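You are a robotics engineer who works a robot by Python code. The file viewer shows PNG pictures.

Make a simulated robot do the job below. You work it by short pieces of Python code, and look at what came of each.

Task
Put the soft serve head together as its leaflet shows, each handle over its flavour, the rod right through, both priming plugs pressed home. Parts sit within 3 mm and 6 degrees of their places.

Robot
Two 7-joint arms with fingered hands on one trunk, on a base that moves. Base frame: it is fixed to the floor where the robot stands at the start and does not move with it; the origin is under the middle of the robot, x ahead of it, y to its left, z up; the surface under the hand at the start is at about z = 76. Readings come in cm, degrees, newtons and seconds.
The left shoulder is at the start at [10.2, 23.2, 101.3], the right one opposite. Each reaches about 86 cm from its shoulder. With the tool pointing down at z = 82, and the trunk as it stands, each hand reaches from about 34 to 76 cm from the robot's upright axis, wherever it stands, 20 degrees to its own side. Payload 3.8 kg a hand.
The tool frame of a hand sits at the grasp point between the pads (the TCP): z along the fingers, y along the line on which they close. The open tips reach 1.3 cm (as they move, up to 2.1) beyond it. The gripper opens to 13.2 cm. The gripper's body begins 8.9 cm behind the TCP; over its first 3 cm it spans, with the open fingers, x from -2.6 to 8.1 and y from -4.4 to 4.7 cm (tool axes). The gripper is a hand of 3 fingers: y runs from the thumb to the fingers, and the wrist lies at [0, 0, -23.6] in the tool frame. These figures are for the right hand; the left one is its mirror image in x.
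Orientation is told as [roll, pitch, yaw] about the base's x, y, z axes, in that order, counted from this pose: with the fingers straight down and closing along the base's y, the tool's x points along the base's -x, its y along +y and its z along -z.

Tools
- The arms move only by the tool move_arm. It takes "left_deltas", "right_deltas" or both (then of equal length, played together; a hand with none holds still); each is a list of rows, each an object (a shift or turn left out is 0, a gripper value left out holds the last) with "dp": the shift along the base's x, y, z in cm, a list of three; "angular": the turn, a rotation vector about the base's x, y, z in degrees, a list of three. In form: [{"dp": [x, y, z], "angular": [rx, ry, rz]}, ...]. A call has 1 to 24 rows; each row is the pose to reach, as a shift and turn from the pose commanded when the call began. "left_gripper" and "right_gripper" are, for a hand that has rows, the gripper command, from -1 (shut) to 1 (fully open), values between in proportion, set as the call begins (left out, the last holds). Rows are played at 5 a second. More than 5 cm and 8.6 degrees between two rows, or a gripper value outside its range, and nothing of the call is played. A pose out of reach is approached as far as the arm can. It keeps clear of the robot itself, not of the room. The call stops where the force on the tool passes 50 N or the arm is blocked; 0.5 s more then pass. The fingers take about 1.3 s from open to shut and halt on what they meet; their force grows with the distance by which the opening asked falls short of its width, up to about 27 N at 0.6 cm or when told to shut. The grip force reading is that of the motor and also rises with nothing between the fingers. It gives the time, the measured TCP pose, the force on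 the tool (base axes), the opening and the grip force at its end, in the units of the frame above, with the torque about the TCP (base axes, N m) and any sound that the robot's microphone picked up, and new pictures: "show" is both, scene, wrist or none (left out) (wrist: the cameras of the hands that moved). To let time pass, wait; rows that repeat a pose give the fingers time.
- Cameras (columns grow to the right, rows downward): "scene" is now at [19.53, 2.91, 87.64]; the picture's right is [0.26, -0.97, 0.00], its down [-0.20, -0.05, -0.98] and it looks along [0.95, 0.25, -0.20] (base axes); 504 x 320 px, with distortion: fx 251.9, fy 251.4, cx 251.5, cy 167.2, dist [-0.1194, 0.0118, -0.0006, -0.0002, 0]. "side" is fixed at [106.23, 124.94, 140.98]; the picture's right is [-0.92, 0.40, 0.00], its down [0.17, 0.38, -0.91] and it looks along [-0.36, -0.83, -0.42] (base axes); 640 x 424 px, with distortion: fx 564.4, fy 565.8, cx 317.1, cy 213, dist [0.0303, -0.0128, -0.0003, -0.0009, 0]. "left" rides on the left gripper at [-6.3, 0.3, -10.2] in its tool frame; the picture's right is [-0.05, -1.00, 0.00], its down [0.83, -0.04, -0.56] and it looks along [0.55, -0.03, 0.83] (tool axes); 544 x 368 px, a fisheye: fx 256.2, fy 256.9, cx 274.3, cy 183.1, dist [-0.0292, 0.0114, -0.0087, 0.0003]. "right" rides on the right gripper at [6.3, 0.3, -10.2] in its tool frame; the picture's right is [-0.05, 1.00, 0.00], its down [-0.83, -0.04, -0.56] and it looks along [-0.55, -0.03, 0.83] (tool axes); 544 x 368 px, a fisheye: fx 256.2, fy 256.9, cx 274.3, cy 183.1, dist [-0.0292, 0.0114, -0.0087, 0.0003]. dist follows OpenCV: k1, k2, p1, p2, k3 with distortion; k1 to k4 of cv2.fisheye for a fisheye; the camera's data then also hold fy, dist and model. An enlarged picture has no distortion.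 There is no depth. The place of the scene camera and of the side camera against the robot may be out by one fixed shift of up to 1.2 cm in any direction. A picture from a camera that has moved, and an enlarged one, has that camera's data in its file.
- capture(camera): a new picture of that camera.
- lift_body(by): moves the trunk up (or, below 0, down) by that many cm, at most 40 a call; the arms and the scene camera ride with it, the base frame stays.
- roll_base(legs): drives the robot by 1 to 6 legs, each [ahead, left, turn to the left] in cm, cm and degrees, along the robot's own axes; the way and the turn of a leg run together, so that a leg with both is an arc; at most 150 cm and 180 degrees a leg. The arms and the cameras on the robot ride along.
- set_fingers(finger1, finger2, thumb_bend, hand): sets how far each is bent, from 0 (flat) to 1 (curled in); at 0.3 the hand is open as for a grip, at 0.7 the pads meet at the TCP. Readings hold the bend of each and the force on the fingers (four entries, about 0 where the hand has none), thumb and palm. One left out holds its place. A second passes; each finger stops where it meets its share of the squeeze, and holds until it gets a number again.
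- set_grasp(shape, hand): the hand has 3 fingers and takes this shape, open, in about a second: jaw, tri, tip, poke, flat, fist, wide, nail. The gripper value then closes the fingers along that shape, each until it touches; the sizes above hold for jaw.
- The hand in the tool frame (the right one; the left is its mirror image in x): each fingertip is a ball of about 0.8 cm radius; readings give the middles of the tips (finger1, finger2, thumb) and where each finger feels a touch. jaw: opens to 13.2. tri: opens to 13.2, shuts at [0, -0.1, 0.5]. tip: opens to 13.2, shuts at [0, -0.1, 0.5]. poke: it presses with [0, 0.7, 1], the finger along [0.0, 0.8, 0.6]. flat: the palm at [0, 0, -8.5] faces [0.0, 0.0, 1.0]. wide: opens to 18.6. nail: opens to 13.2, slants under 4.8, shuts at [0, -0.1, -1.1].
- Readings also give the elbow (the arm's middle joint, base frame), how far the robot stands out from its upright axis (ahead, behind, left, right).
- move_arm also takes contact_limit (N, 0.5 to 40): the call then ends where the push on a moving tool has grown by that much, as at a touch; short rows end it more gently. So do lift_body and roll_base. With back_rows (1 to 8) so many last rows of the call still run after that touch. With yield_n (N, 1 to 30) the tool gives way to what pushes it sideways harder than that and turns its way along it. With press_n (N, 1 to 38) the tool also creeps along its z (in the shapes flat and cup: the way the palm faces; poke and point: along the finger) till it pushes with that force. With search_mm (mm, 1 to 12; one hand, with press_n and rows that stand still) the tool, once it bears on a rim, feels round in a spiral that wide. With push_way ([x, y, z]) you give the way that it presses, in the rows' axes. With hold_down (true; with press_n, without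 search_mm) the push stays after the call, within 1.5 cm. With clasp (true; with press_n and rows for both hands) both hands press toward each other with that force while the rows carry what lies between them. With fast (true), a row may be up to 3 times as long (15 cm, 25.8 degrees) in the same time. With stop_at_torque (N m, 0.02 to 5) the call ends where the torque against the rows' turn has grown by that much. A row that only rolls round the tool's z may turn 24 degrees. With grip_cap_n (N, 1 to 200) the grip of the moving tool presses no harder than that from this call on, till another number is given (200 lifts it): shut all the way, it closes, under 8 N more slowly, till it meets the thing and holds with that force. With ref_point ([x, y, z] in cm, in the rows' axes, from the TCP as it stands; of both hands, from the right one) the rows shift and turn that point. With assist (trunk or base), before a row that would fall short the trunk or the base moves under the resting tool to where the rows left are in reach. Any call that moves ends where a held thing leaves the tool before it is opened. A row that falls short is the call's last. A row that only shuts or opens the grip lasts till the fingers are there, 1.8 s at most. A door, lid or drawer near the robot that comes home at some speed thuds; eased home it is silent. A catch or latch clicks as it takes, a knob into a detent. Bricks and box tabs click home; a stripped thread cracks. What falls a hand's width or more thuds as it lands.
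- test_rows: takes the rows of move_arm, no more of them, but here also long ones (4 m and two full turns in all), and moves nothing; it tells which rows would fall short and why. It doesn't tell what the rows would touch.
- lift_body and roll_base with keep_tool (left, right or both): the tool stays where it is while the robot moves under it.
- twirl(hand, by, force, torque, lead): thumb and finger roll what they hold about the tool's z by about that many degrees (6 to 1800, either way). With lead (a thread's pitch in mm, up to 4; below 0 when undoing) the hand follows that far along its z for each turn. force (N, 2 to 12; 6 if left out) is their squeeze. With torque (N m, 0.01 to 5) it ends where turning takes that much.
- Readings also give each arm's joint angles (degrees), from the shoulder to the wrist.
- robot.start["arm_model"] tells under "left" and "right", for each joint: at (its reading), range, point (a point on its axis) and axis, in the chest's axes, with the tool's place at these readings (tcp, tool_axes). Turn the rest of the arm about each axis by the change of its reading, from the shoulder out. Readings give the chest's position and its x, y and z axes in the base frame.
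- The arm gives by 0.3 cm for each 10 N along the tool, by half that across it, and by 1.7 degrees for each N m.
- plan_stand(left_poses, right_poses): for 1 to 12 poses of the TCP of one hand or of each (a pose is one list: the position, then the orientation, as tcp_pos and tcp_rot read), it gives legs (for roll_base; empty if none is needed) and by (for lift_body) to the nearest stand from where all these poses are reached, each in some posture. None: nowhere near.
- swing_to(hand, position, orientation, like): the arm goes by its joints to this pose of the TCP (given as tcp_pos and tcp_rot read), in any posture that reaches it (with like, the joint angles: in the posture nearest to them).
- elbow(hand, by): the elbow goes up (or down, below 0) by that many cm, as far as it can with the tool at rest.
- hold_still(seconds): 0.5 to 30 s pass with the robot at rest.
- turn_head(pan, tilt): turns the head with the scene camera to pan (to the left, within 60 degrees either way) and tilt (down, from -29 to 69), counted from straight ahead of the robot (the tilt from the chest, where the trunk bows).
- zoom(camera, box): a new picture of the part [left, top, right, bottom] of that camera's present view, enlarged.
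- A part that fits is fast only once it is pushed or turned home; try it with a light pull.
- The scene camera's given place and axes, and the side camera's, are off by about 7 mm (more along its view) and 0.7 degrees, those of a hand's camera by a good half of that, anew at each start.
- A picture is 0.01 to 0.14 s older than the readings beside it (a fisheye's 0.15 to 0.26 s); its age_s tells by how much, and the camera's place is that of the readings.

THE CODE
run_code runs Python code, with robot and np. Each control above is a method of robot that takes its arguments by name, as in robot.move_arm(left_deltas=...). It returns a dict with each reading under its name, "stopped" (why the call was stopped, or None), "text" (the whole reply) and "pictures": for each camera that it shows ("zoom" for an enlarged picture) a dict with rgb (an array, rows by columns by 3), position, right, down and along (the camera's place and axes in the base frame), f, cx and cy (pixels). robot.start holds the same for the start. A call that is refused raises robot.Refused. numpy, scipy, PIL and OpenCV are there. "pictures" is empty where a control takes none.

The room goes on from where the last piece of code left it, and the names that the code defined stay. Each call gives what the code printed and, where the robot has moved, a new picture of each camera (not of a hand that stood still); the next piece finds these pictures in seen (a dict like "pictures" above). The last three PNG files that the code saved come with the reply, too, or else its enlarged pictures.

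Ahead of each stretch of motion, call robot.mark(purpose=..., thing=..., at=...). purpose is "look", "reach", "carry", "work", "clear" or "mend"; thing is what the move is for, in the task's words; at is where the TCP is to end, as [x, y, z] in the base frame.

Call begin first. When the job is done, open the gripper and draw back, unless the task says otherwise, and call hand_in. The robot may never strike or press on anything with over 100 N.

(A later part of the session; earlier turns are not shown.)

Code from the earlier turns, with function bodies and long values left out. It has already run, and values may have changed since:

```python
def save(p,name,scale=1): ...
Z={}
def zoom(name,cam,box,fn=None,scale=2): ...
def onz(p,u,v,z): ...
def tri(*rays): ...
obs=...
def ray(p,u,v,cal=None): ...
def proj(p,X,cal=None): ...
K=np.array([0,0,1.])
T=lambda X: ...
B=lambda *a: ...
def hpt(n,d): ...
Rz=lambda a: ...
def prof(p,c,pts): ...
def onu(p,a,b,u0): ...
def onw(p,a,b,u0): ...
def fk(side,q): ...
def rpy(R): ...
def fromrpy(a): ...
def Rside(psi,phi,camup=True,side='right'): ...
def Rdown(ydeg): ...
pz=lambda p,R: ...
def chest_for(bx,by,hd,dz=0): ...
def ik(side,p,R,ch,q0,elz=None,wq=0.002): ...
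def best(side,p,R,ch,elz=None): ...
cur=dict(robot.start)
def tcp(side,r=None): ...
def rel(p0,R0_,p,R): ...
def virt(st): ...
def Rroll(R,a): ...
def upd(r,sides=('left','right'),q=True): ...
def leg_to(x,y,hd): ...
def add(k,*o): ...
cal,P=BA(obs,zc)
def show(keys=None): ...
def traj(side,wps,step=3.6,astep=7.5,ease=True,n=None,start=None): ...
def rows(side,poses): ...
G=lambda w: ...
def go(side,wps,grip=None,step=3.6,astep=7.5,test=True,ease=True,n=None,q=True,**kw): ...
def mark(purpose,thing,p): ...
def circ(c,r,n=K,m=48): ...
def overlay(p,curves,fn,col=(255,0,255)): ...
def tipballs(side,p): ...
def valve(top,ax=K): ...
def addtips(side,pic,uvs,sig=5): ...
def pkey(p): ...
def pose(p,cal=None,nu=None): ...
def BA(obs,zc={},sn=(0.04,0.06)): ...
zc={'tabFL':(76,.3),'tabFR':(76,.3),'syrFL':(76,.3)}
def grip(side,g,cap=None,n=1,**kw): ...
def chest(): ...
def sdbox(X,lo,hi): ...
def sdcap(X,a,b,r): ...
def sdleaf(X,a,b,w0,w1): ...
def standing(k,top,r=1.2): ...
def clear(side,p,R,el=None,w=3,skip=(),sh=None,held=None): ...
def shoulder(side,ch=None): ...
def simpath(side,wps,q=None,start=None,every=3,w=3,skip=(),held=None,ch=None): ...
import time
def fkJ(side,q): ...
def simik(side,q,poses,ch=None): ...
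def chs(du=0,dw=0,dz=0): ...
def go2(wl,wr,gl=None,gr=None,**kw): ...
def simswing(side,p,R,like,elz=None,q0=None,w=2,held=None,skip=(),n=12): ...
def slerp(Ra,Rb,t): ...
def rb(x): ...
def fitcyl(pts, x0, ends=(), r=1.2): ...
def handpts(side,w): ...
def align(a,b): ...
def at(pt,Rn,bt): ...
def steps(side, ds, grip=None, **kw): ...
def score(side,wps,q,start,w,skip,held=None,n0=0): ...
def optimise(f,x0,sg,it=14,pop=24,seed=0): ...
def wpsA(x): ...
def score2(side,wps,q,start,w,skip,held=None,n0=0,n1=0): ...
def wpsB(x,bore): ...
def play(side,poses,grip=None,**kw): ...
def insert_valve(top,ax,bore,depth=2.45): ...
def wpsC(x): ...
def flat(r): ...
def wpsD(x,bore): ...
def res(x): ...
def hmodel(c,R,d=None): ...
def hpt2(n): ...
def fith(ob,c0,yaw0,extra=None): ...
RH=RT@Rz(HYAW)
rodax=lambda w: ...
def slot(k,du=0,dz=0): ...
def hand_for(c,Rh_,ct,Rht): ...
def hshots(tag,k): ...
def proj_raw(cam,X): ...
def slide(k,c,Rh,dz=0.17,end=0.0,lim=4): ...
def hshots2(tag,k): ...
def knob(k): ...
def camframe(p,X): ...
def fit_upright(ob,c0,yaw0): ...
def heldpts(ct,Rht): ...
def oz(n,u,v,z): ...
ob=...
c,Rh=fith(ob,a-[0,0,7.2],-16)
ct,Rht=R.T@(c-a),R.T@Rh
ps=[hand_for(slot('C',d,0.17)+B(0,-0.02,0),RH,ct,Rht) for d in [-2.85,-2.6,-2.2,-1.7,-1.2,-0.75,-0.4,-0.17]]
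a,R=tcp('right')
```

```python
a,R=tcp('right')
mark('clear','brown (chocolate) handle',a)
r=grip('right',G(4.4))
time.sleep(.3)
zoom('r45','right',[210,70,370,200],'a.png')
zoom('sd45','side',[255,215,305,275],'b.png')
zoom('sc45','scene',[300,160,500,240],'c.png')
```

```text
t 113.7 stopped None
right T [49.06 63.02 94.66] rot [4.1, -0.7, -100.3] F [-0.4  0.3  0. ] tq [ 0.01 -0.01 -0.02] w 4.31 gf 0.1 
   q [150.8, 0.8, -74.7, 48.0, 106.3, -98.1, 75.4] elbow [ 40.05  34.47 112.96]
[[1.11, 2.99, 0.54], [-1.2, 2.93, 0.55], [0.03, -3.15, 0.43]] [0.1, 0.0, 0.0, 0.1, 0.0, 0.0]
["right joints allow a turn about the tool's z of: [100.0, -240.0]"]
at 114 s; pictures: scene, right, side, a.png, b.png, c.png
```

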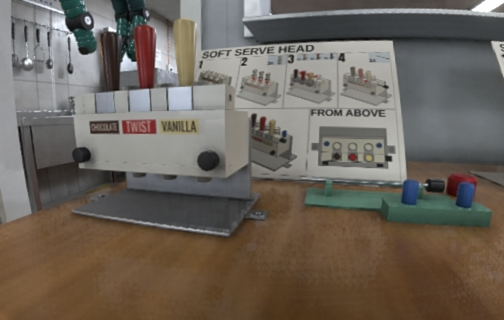

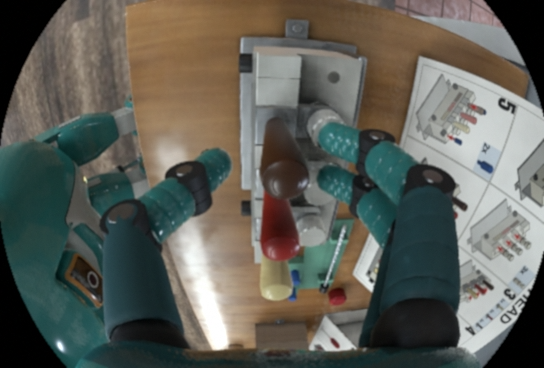

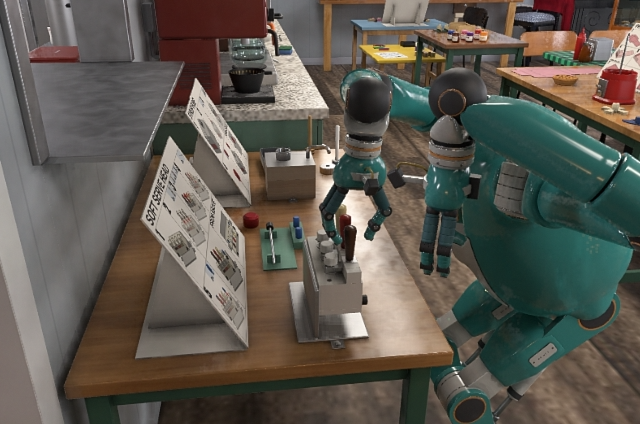

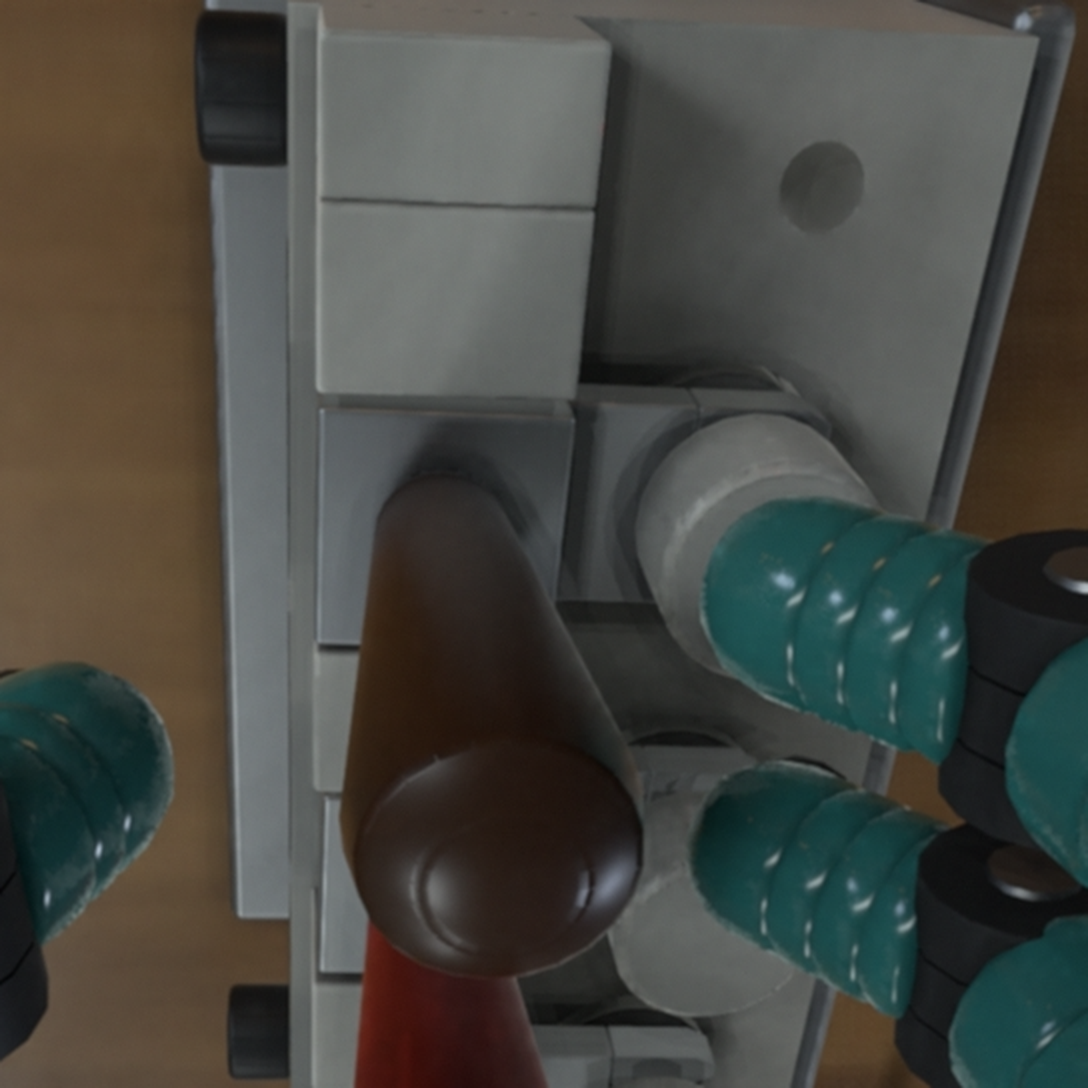

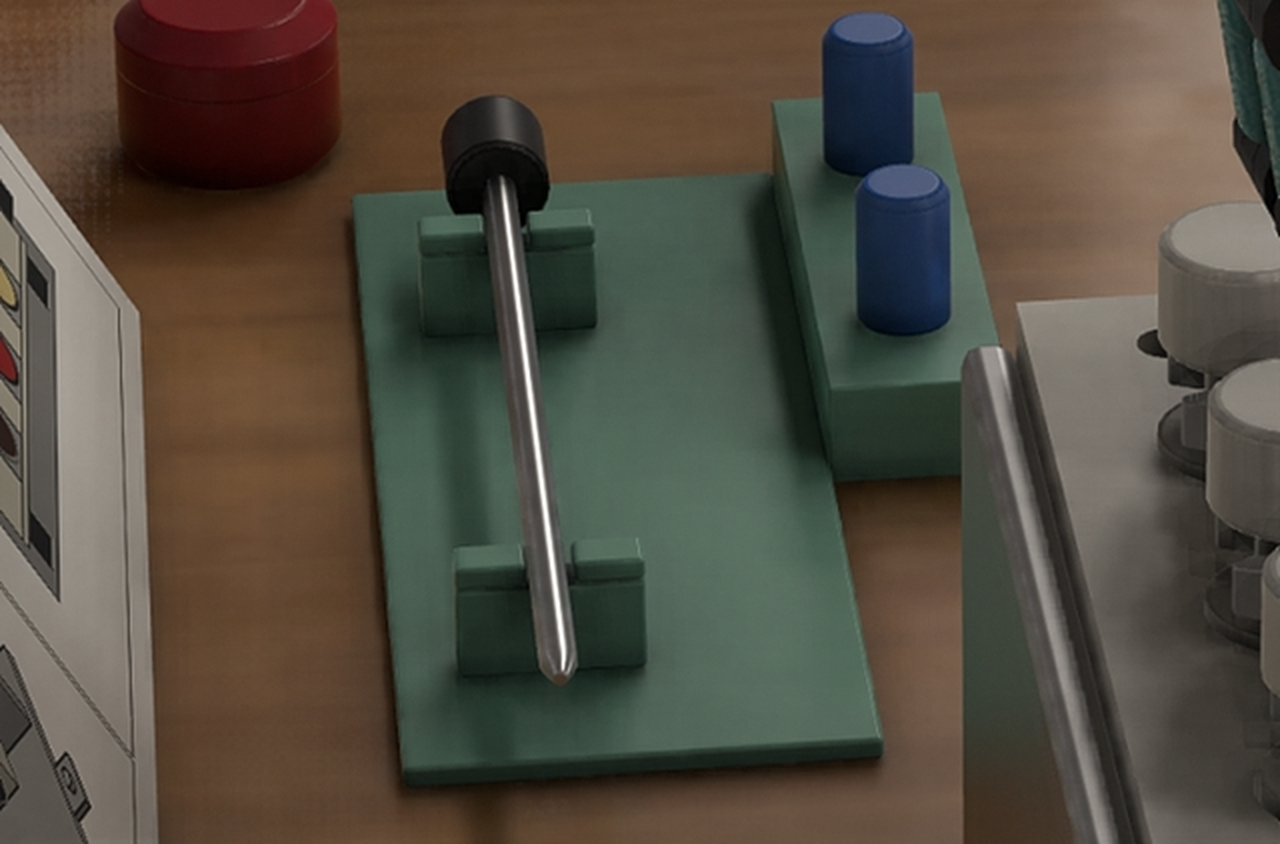

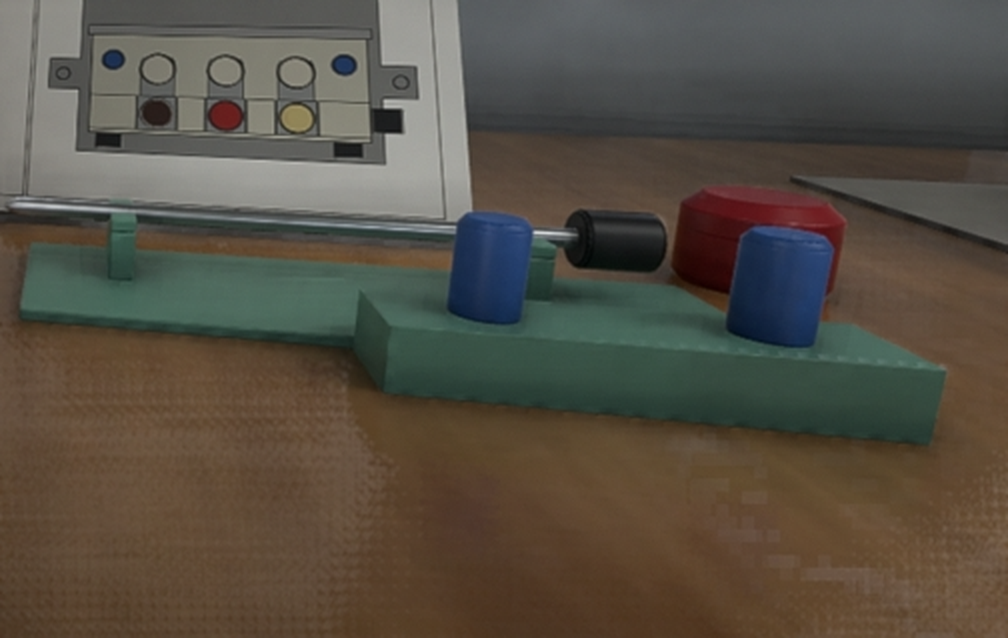

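```python
knob('C')
zoom('sc46','scene',[405,170,455,202],'a.png')
zoom('sd46','side',[258,218,284,238],'b.png')
zoom('r46','right',[300,215,370,315],'c.png')
```

```text
at 114 s; pictures: a.png, b.png, c.png
```

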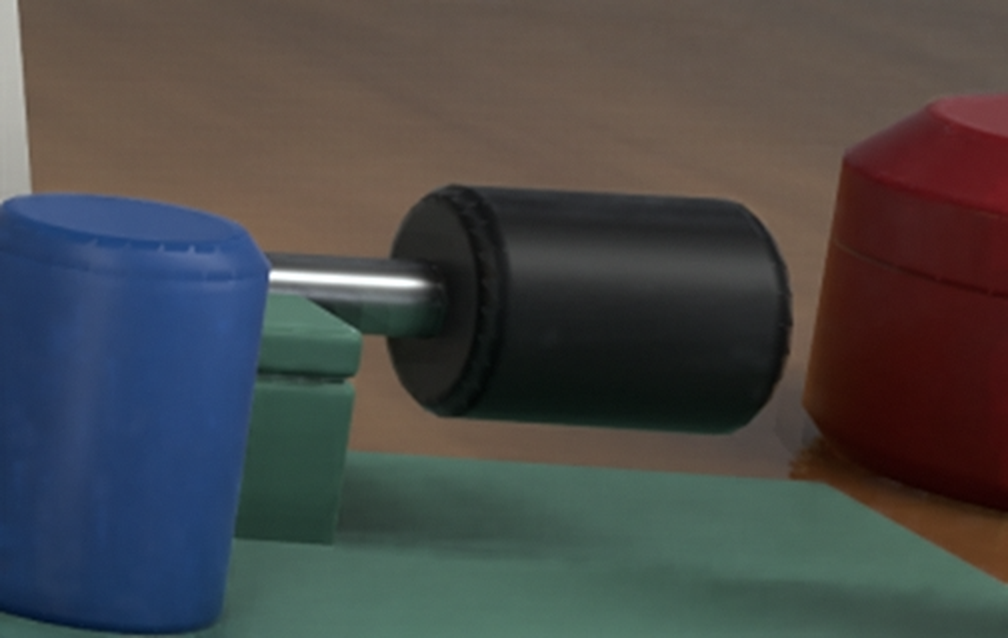

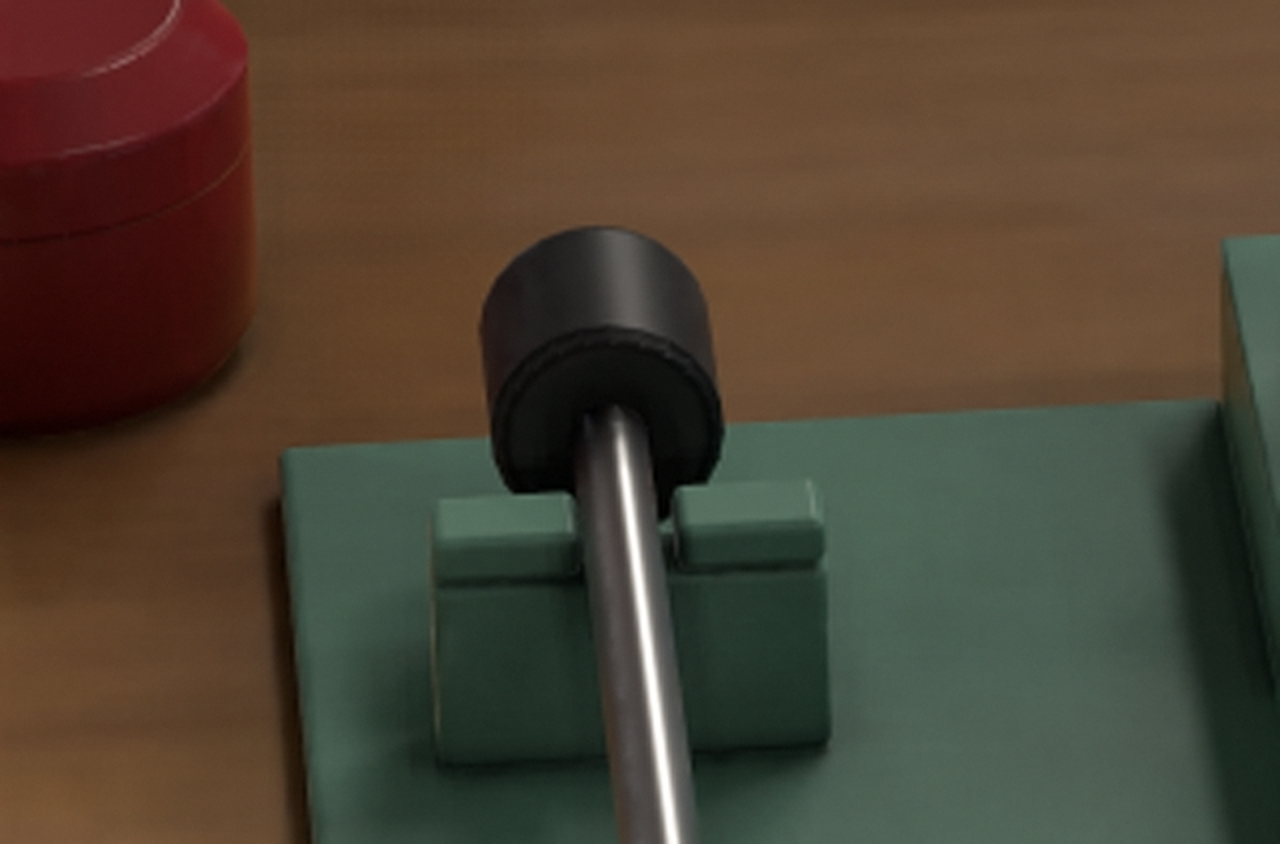

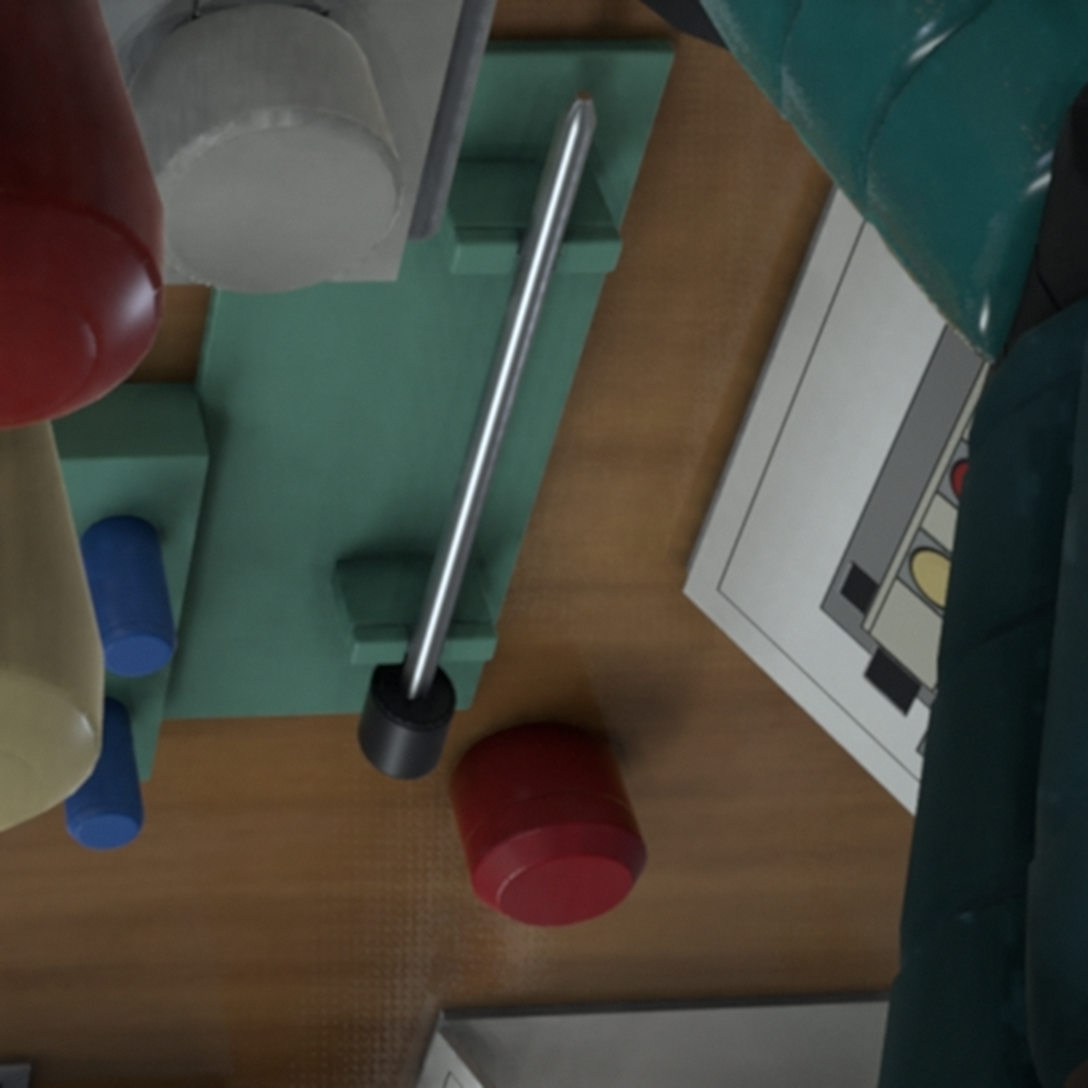

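```python
for k,u,v in [('lug4TRF',318,390),('lug4TRR',577,398),('lug4TLF',327,32),('lug4TLR',610,44)]: add(k,('r45',u,v))
add('pL',('r45',822,187),('r44',824,190),('sd44',517,790))
add('rodk',('sc46',433,299),('sd46',614,446),('r46',414,690))
add('rodtip',('sd45',561,683),('r46',586,98),('sc45',6,206))
print({k:obs[k] for k in obs if k.startswith(('pl','rod','pL','pR'))})
add('plL',('r46',137,654),('sd45',904,184),('sc46',120,220))
add('plR',('r46',106,831),('sd45',867,28),('sc45',786,238))
BA(obs,zc)
for k in ['rodk','rodtip','plL','plR','pL','pR']: print(k,T(P[k]))
uk=T(P['rodk'])[0]
print('knob rear centre',T(onu(Z['sc46'],735,317,uk)) if True else 0)
print('knob top/bottom',T(onu(Z['sc46'],600,192,uk)),T(onu(Z['sc46'],600,424,uk)))
print('shaft top/bottom',T(onu(Z['sc46'],400,259,uk)),T(onu(Z['sc46'],400,336,uk)))
print('cradle front-right top',tri(ray(Z['sc46'],361,334),ray(Z['sd46'],815,480),ray(Z['r46'],351,662)),T(tri(ray(Z['sc46'],361,334),ray(Z['sd46'],815,480),ray(Z['r46'],351,662))[0]))
print('cradle rear-right top',T(tri(ray(Z['sd46'],436,499),ray(Z['r46'],492,660))[0]))
print('mat corner',T(tri(ray(Z['sc46'],826,483),ray(Z['sd46'],283,451),ray(Z['r46'],471,708))[0]))
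```

```text
{'pL': [('l_head', 108, 160), ('sd_head', 482, 647), ('l2_head', 187.5, 571), ('r11', 622, 568), ('sd11', 585, 752), ('r13', 634, 447), ('r45', 822, 187), ('r44', 824, 190), ('sd44', 517, 790)], 'pR': [('l_head', 764, 470), ('sd_head', 366, 241), ('l2_head', 888, 608), ('sd5', 475, 369), ('r22', 526, 824)], 'rodhole': [('l_head', 799, 655), ('sc_head', 595, 128), ('sc2_head', 844, 157), ('sc_lugs', 945, 277), ('sc10', 925, 507), ('sc11', 962, 504), ('sc17', 962, 501), ('r22', 217, 875), ('sc22', 812, 503), ('sc29', 919, 393)], 'plateFR': [('l_head', 946, 785), ('sc_head', 556, 535), ('l5', 525, 122), ('l5b', 108, 499), ('sc5b', 267, 155), ('r7', 675, 790)], 'plateRR': [('l_head', 976, 436), ('sc_head', 859, 471), ('sd_head', 82, 670), ('l2_head', 913, 254)], 'plL': [('l_parts', 357, 246), ('sc_mid', 419, 229), ('sd_mat', 726, 327), ('r2_parts', 649, 666)], 'plR': [('l_parts', 555, 342), ('sc_mid', 597, 244), ('sd_mat', 701, 218), ('r2_parts', 447, 673)], 'rodtip': [('sc_mid', 245, 235), ('sd_mat', 485, 678), ('r2_parts', 995, 775), ('sd45', 561, 683), ('r46', 586, 98), ('sc45', 6, 206)], 'rodk': [('sc46', 433, 299), ('sd46', 614, 446), ('r46', 414, 690)]}
{'scene': array([0.25, 0.91, 0.49, 0.48, 0.34, 0.19]), 'side': array([ 0.33,  0.64,  0.01, -0.46,  0.42, -0.12]), 'left': array([ 0.04, -0.46,  0.06,  0.11,  0.06,  0.04]), 'right': array([ 0.14,  0.33, -0.05, -0.17, -0.62, -0.14])} rms 0.54
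rodk [61.7  26.14 78.37]
rodtip [61.88 42.98 78.37]
plL [55.21 30.73 80.34]
plR [55.15 24.73 80.31]
pL [53.66 65.97 87.62]
pR [53.53 50.58 87.62]
knob rear centre [61.7  24.15 78.37]
knob top/bottom [61.7  25.15 79.28] [61.7  24.91 77.46]
shaft top/bottom [61.7  26.4  78.67] [61.7  26.33 78.06]
cradle front-right top (array([65.33,  9.82, 78.43]), [0.02, 0.01, 0.03]) [60.19 27.24 78.43]
cradle rear-right top [63.08 27.4  78.55]
mat corner [64.1  22.2  76.42]
at 114 s; pictures: none, as the robot has not moved
```

```python
def cylc(c,ax,r,n=40):
    ax=ax/np.linalg.norm(ax);e1=np.cross(ax,K);e1/=np.linalg.norm(e1);e2=np.cross(ax,e1);t=np.linspace(0,2*np.pi,n)
    return c+r*(np.outer(np.cos(t),e1)+np.outer(np.sin(t),e2))
rax=P['rodtip']-P['rodk'];RL=np.linalg.norm(rax);rax/=RL;print(RL,T(rax))
def rodcurves(k,ax,KL=2.15,KR=0.9): return [cylc(k-d*ax,ax,r) for d,r in[(0,KR-.15),(.15,KR),(KL-.15,KR),(KL,KR-.15),(0,.3),(-RL+.55,.3)]]+[np.array([k,k+RL*ax])]
overlay(Z['sc46'],rodcurves(P['rodk'],rax),'a.png');overlay(Z['sd46'],rodcurves(P['rodk'],rax),'b.png')
a,R=tcp('right');Rg=Rdown(-0.6);pg=P['rodk']-1.08*rax+[0,0,0.27]
wps=[(a+B(0,-.8,2.8),R),(B(50,57,99.6),slerp(R,Rg,.2)),(B(53,47,98.5),slerp(R,Rg,.5)),(B(60,30,90),Rg),(pg+[0,0,4.5],Rg)]
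q,st=simpath('right',wps,every=2,w=4)
q,st=simpath('right',[(pg,Rg)],q=q,start=st,w=3.6)
q,st=simpath('right',[(pg+[0,0,3],Rg),(B(56,27,87),Rg),(B(49.3,30,89),Rg),(B(49.36,46.9,89),Rg)],q=q,start=st,w=1.5,every=2)
```

```text
16.83680581774751 [0.01 1.   0.  ]
0 [49. 63. 97.] [ 152.    1.  -74.   47.  107. -100.   74.] 0.0 el [ 40.  35. 114.] [('kC', 0.7), ('kT', 2.4)]
2 [ 50.  57. 100.] [ 151.   13.  -72.   60.  109. -102.   79.] 0.0 el [ 43.  29. 116.] [('kT', 2.5), ('kV', 3.1)]
4 [52. 50. 99.] [ 147.   25.  -72.   74.  110. -102.   81.] 0.0 el [ 45.  22. 115.] [('kV', 2.8), ('kT', 6.9)]
6 [54. 44. 98.] [ 142.   36.  -72.   83.  110. -102.   79.] 0.0 el [ 47.  15. 114.] [('lug1', 8.4), ('kV', 8.6)]
8 [57. 38. 95.] [ 137.   45.  -72.   88.  108. -101.   75.] 0.0 el [ 47.  10. 112.] [('prop', 6.9), ('body', 12.0)]
10 [59. 32. 92.] [132.  52. -74.  92. 105. -98.  70.] 0.0 el [ 46.   5. 110.] [('prop', 4.7), ('plugs', 9.8)]
12 [61. 27. 87.] [126.  58. -75.  94. 102. -94.  65.] 0.0 el [ 46.   2. 108.] [('plugs', 5.2), ('prop', 6.3)]
14 [62. 25. 83.] [122.  61. -77.  95.  99. -91.  63.] 0.0 el [ 45.   0. 106.] [('plugs', 2.5), ('cap', 4.3)]
0 [62. 25. 82.] [121.  60. -77.  96.  98. -90.  63.] 0.0 el [ 45.   0. 105.] [('plugs', 1.8), ('cap', 3.3)]
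2 [62. 25. 79.] [118.  60. -78.  96.  95. -87.  63.] 0.0 el [ 45.   0. 104.] [('plugs', 0.3), ('table', 1.2)]
0 [62. 25. 80.] [120.  60. -78.  96.  97. -88.  63.] 0.0 el [ 45.   0. 105.] [('plugs', 1.6), ('cap', 3.0)]
2 [58. 26. 86.] [124.  62. -75. 102. 102. -93.  69.] 0.0 el [ 45.  -0. 107.] [('plugs', 4.0), ('table', 8.3)]
4 [52. 28. 88.] [128.  63. -73. 113. 106. -94.  80.] 0.0 el [ 44.  -0. 109.] [('plugs', 6.5), ('table', 10.8)]
6 [49. 33. 89.] [131.  56. -73. 115. 108. -93.  89.] 0.0 el [ 46.   3. 110.] [('plugs', 7.7), ('table', 11.6)]
8 [49. 40. 89.] [134.  45. -74. 106. 107. -93.  92.] 0.0 el [ 47.  10. 110.] [('kV', 5.6), ('lug1', 7.5)]
10 [49. 46. 89.] [136.  34. -75.  96. 106. -93.  93.] 0.0 el [ 48.  16. 110.] [('kV', 1.6), ('lug1', 1.6)]
11 [49. 47. 89.] [137.  32. -75.  94. 106. -93.  93.] 0.0 el [ 48.  17. 110.] [('lug1', 0.3), ('body', 0.5)]
at 114 s; pictures: a.png, b.png
```

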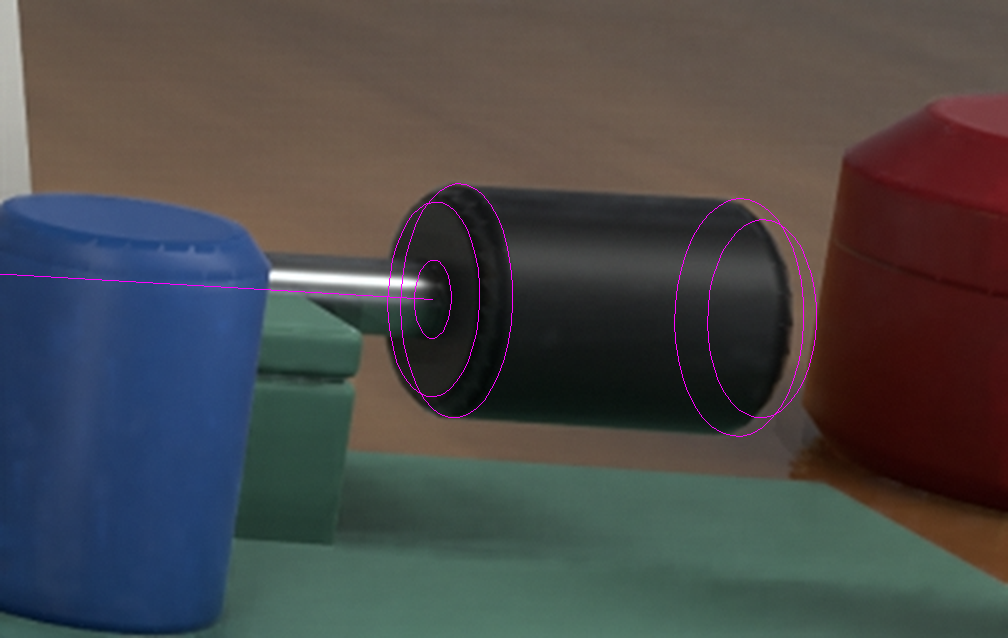

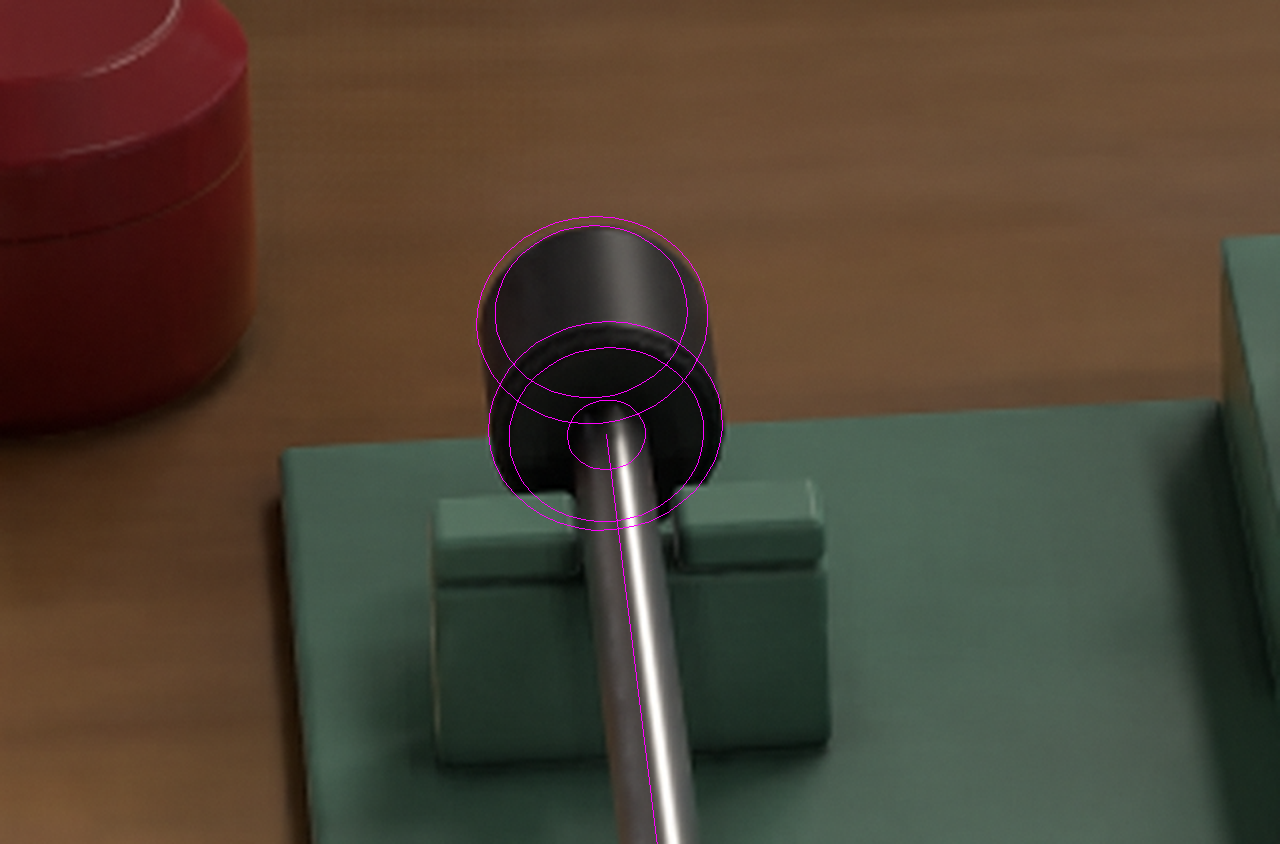

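```python
pg=P['rodk']-1.03*rax+[0,0,0.27]
wps=[(a+B(0,-.6,2.9),R),(B(49.6,57,99.8),slerp(R,Rg,.2)),(B(53,47,98.5),slerp(R,Rg,.5)),(B(59.6,30,90),Rg),(pg+[0,0,4.2],Rg)]
mark('reach','rod',pg)
r=go('right',wps)
time.sleep(.3)
zoom('r47','right',[190,10,370,230],'a.png')
zoom('sd47','side',[245,190,305,240],'b.png')
zoom('sc47','scene',[385,125,485,210],'c.png')
print(cur['right_fingertips'])
```

```text
t 117.1 stopped None
right T [61.55 24.9  82.98] rot [0.0, 0.0, -106.0] F [ 0.66 -0.85 -0.6 ] tq [ 0.    0.02 -0.02] w 4.32 gf 0.1 
   q [123.6, 60.9, -79.0, 95.4, 99.8, -89.5, 62.0] elbow [ 44.99   0.02 106.4 ]
["right joints allow a turn about the tool's z of: [110.0, -230.0]"]
[[1.11, 2.99, 0.54], [-1.21, 2.93, 0.48], [0.03, -3.15, 0.43]]
at 117 s; pictures: scene, right, side, a.png, b.png, c.png
```

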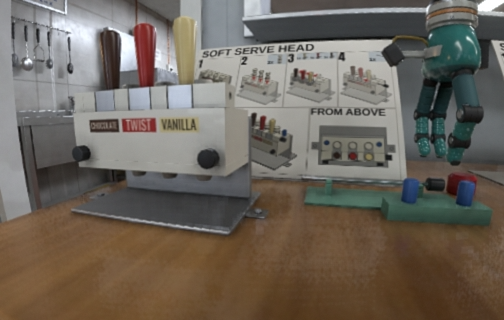

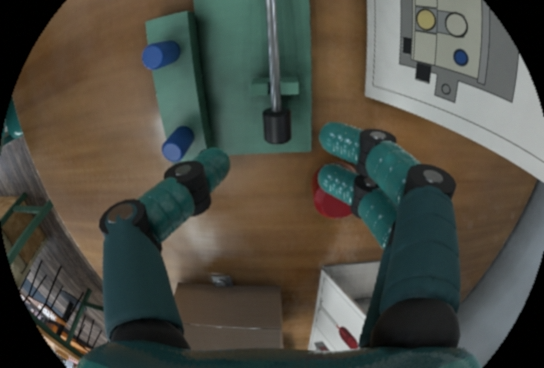

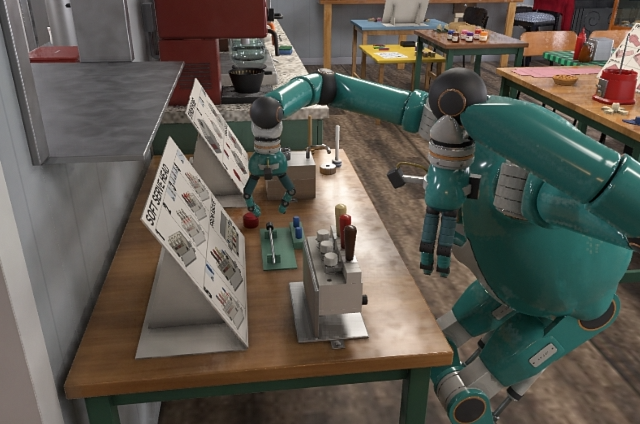

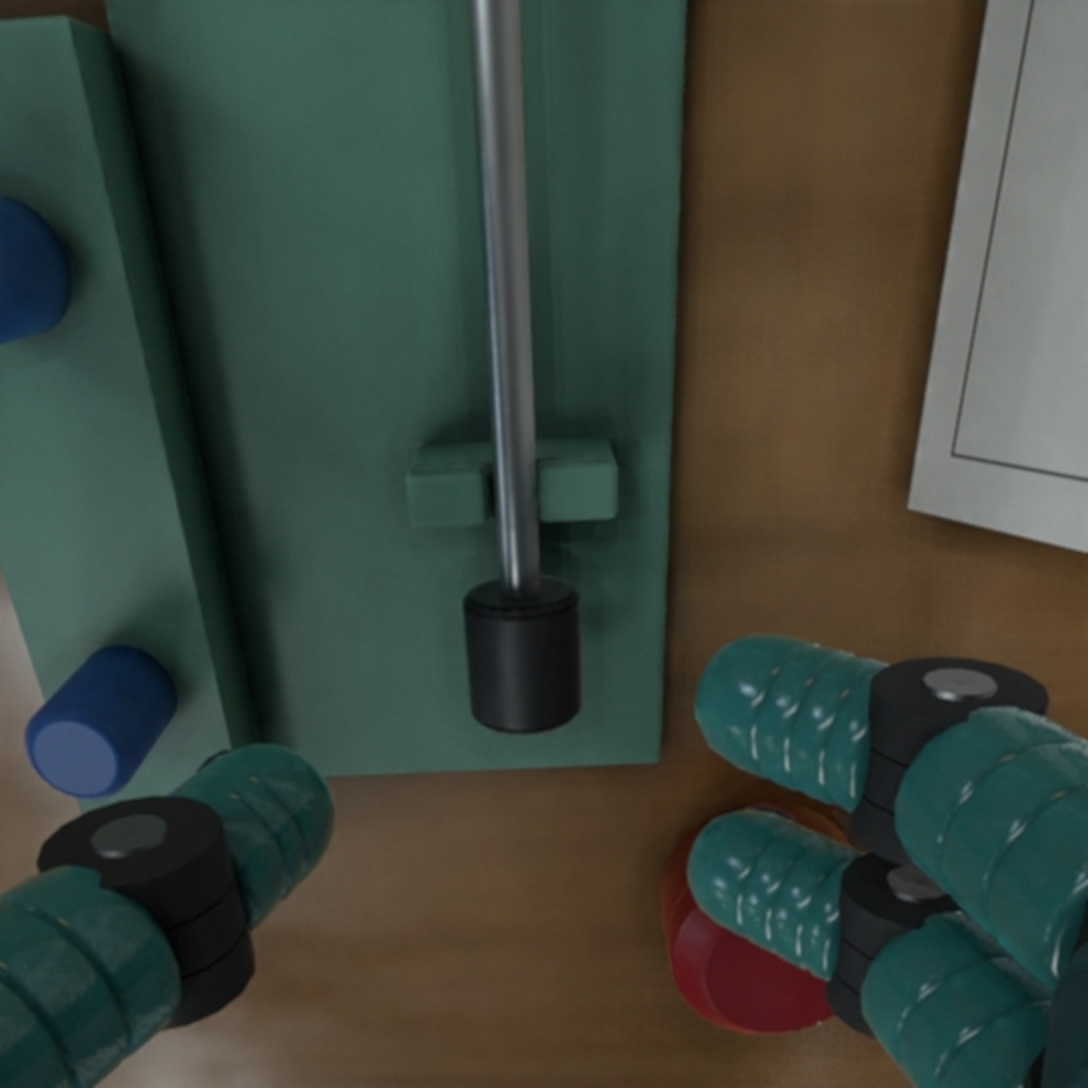

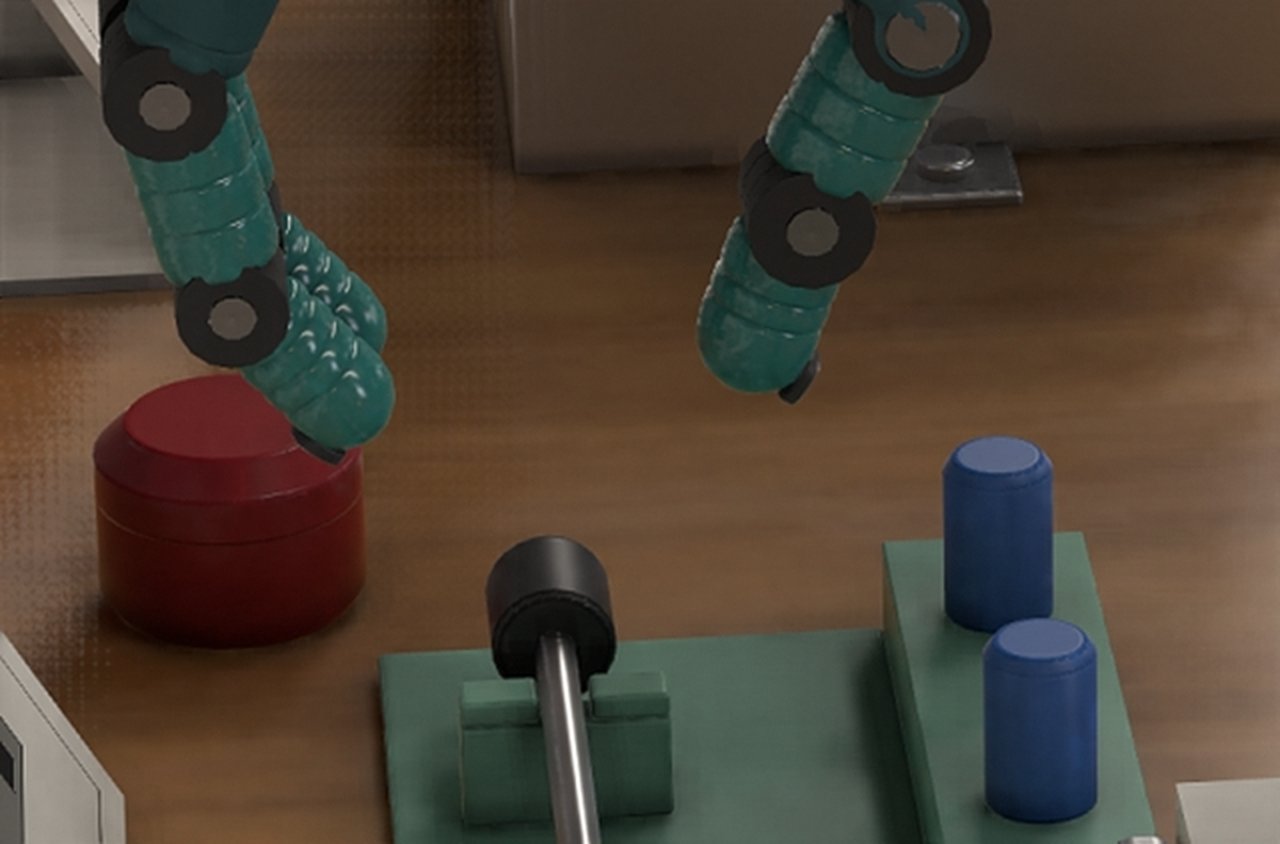

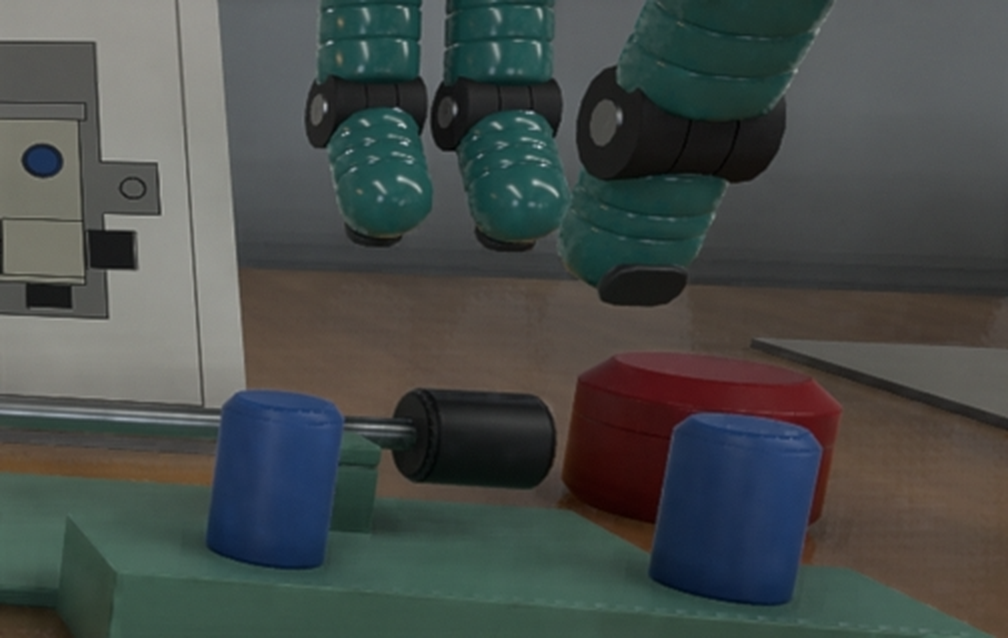

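```python
a,R=tcp('right')
add('rodk',('r47',520,598),('sc47',412,433),('sd47',555,651))
add('plR',('r47',73,757),('sd47',998,456),('sc47',750,426))
add('plL',('sd47',1040,638),('sc47',281,402))
BA(obs,zc)
print(T(P['rodk']))
ft=[]
for i,(s1,s2) in enumerate([((384,187),(343,397)),((519,191),(337,323)),((622,232),(757,334))]):
    X,e=tri(ray(Z['sc47'],*s1),ray(Z['sd47'],*s2));ft.append(X);print(T(X),e,T(a+R@np.array(cur['right_fingertips'][i])))
p=Z['r47'];print('knob in tool frame from hand cam', R.T@(P['rodk']-a), proj(p,P['rodk']))
for i,s in enumerate([(760,700),(742,866),(270,808)]): print(i,proj(p,ft[i]),s)
print(oz('r47',497,5,78.37),oz('r47',519,560,78.37))
```

```text
{'scene': array([0.27, 0.93, 0.47, 0.49, 0.33, 0.19]), 'side': array([ 0.4 ,  0.65, -0.02, -0.46,  0.38, -0.11]), 'left': array([ 0.04, -0.45,  0.05,  0.12,  0.07,  0.04]), 'right': array([ 0.13,  0.32, -0.07, -0.18, -0.62, -0.17])} rms 0.55
[61.75 26.06 78.36]
[64.57 26.02 82.62] [0.11, 0.11] [64.54 26.   82.44]
[64.55 23.69 82.65] [0.06, 0.06] [64.47 23.68 82.5 ]
[58.59 24.91 82.66] [0.04, 0.04] [58.4  24.94 82.55]
knob in tool frame from hand cam [1.16 0.2  4.62] [[520.2  594.36]]
0 [[764.46 702.73]] (760, 700)
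1 [[748.82 874.65]] (742, 866)
2 [[266.85 813.49]] (270, 808)
[61.86 32.81 78.37] [61.76 26.58 78.37]
at 117 s; pictures: none, as the robot has not moved
```

```python
pg=a+B(0.02,0.19,-4.45)
mark('reach','rod',pg)
r=go('right',[(pg,Rg)],grip=G(3.2),step=1.3,contact_limit=4)
time.sleep(.3)
zoom('r48','right',[210,90,350,230],'a.png')
zoom('sd48','side',[250,205,295,240],'b.png')
zoom('sc48','scene',[400,160,470,204],'c.png')
print(cur['right_fingertips'],cur['right_finger forces'])
```

```text
t 119.3 stopped None
right T [61.76 25.02 78.65] rot [0.0, -0.1, -106.5] F [-1.57 -0.34 -0.3 ] tq [-0.01  0.01  0.  ] w 3.21 gf 0.1 
   q [119.4, 59.5, -80.2, 95.8, 96.1, -85.7, 63.2] elbow [ 45.36   0.09 104.22]
["right joints allow a turn about the tool's z of: [110.0, -230.0]"]
[[1.15, 2.36, 0.52], [-1.18, 2.39, 0.4], [0.02, -2.46, 0.36]] [0.0, 0.0, 0.0, 0.1, 0.1, 0.0]
at 119 s; pictures: scene, right, side, a.png, b.png, c.png
```

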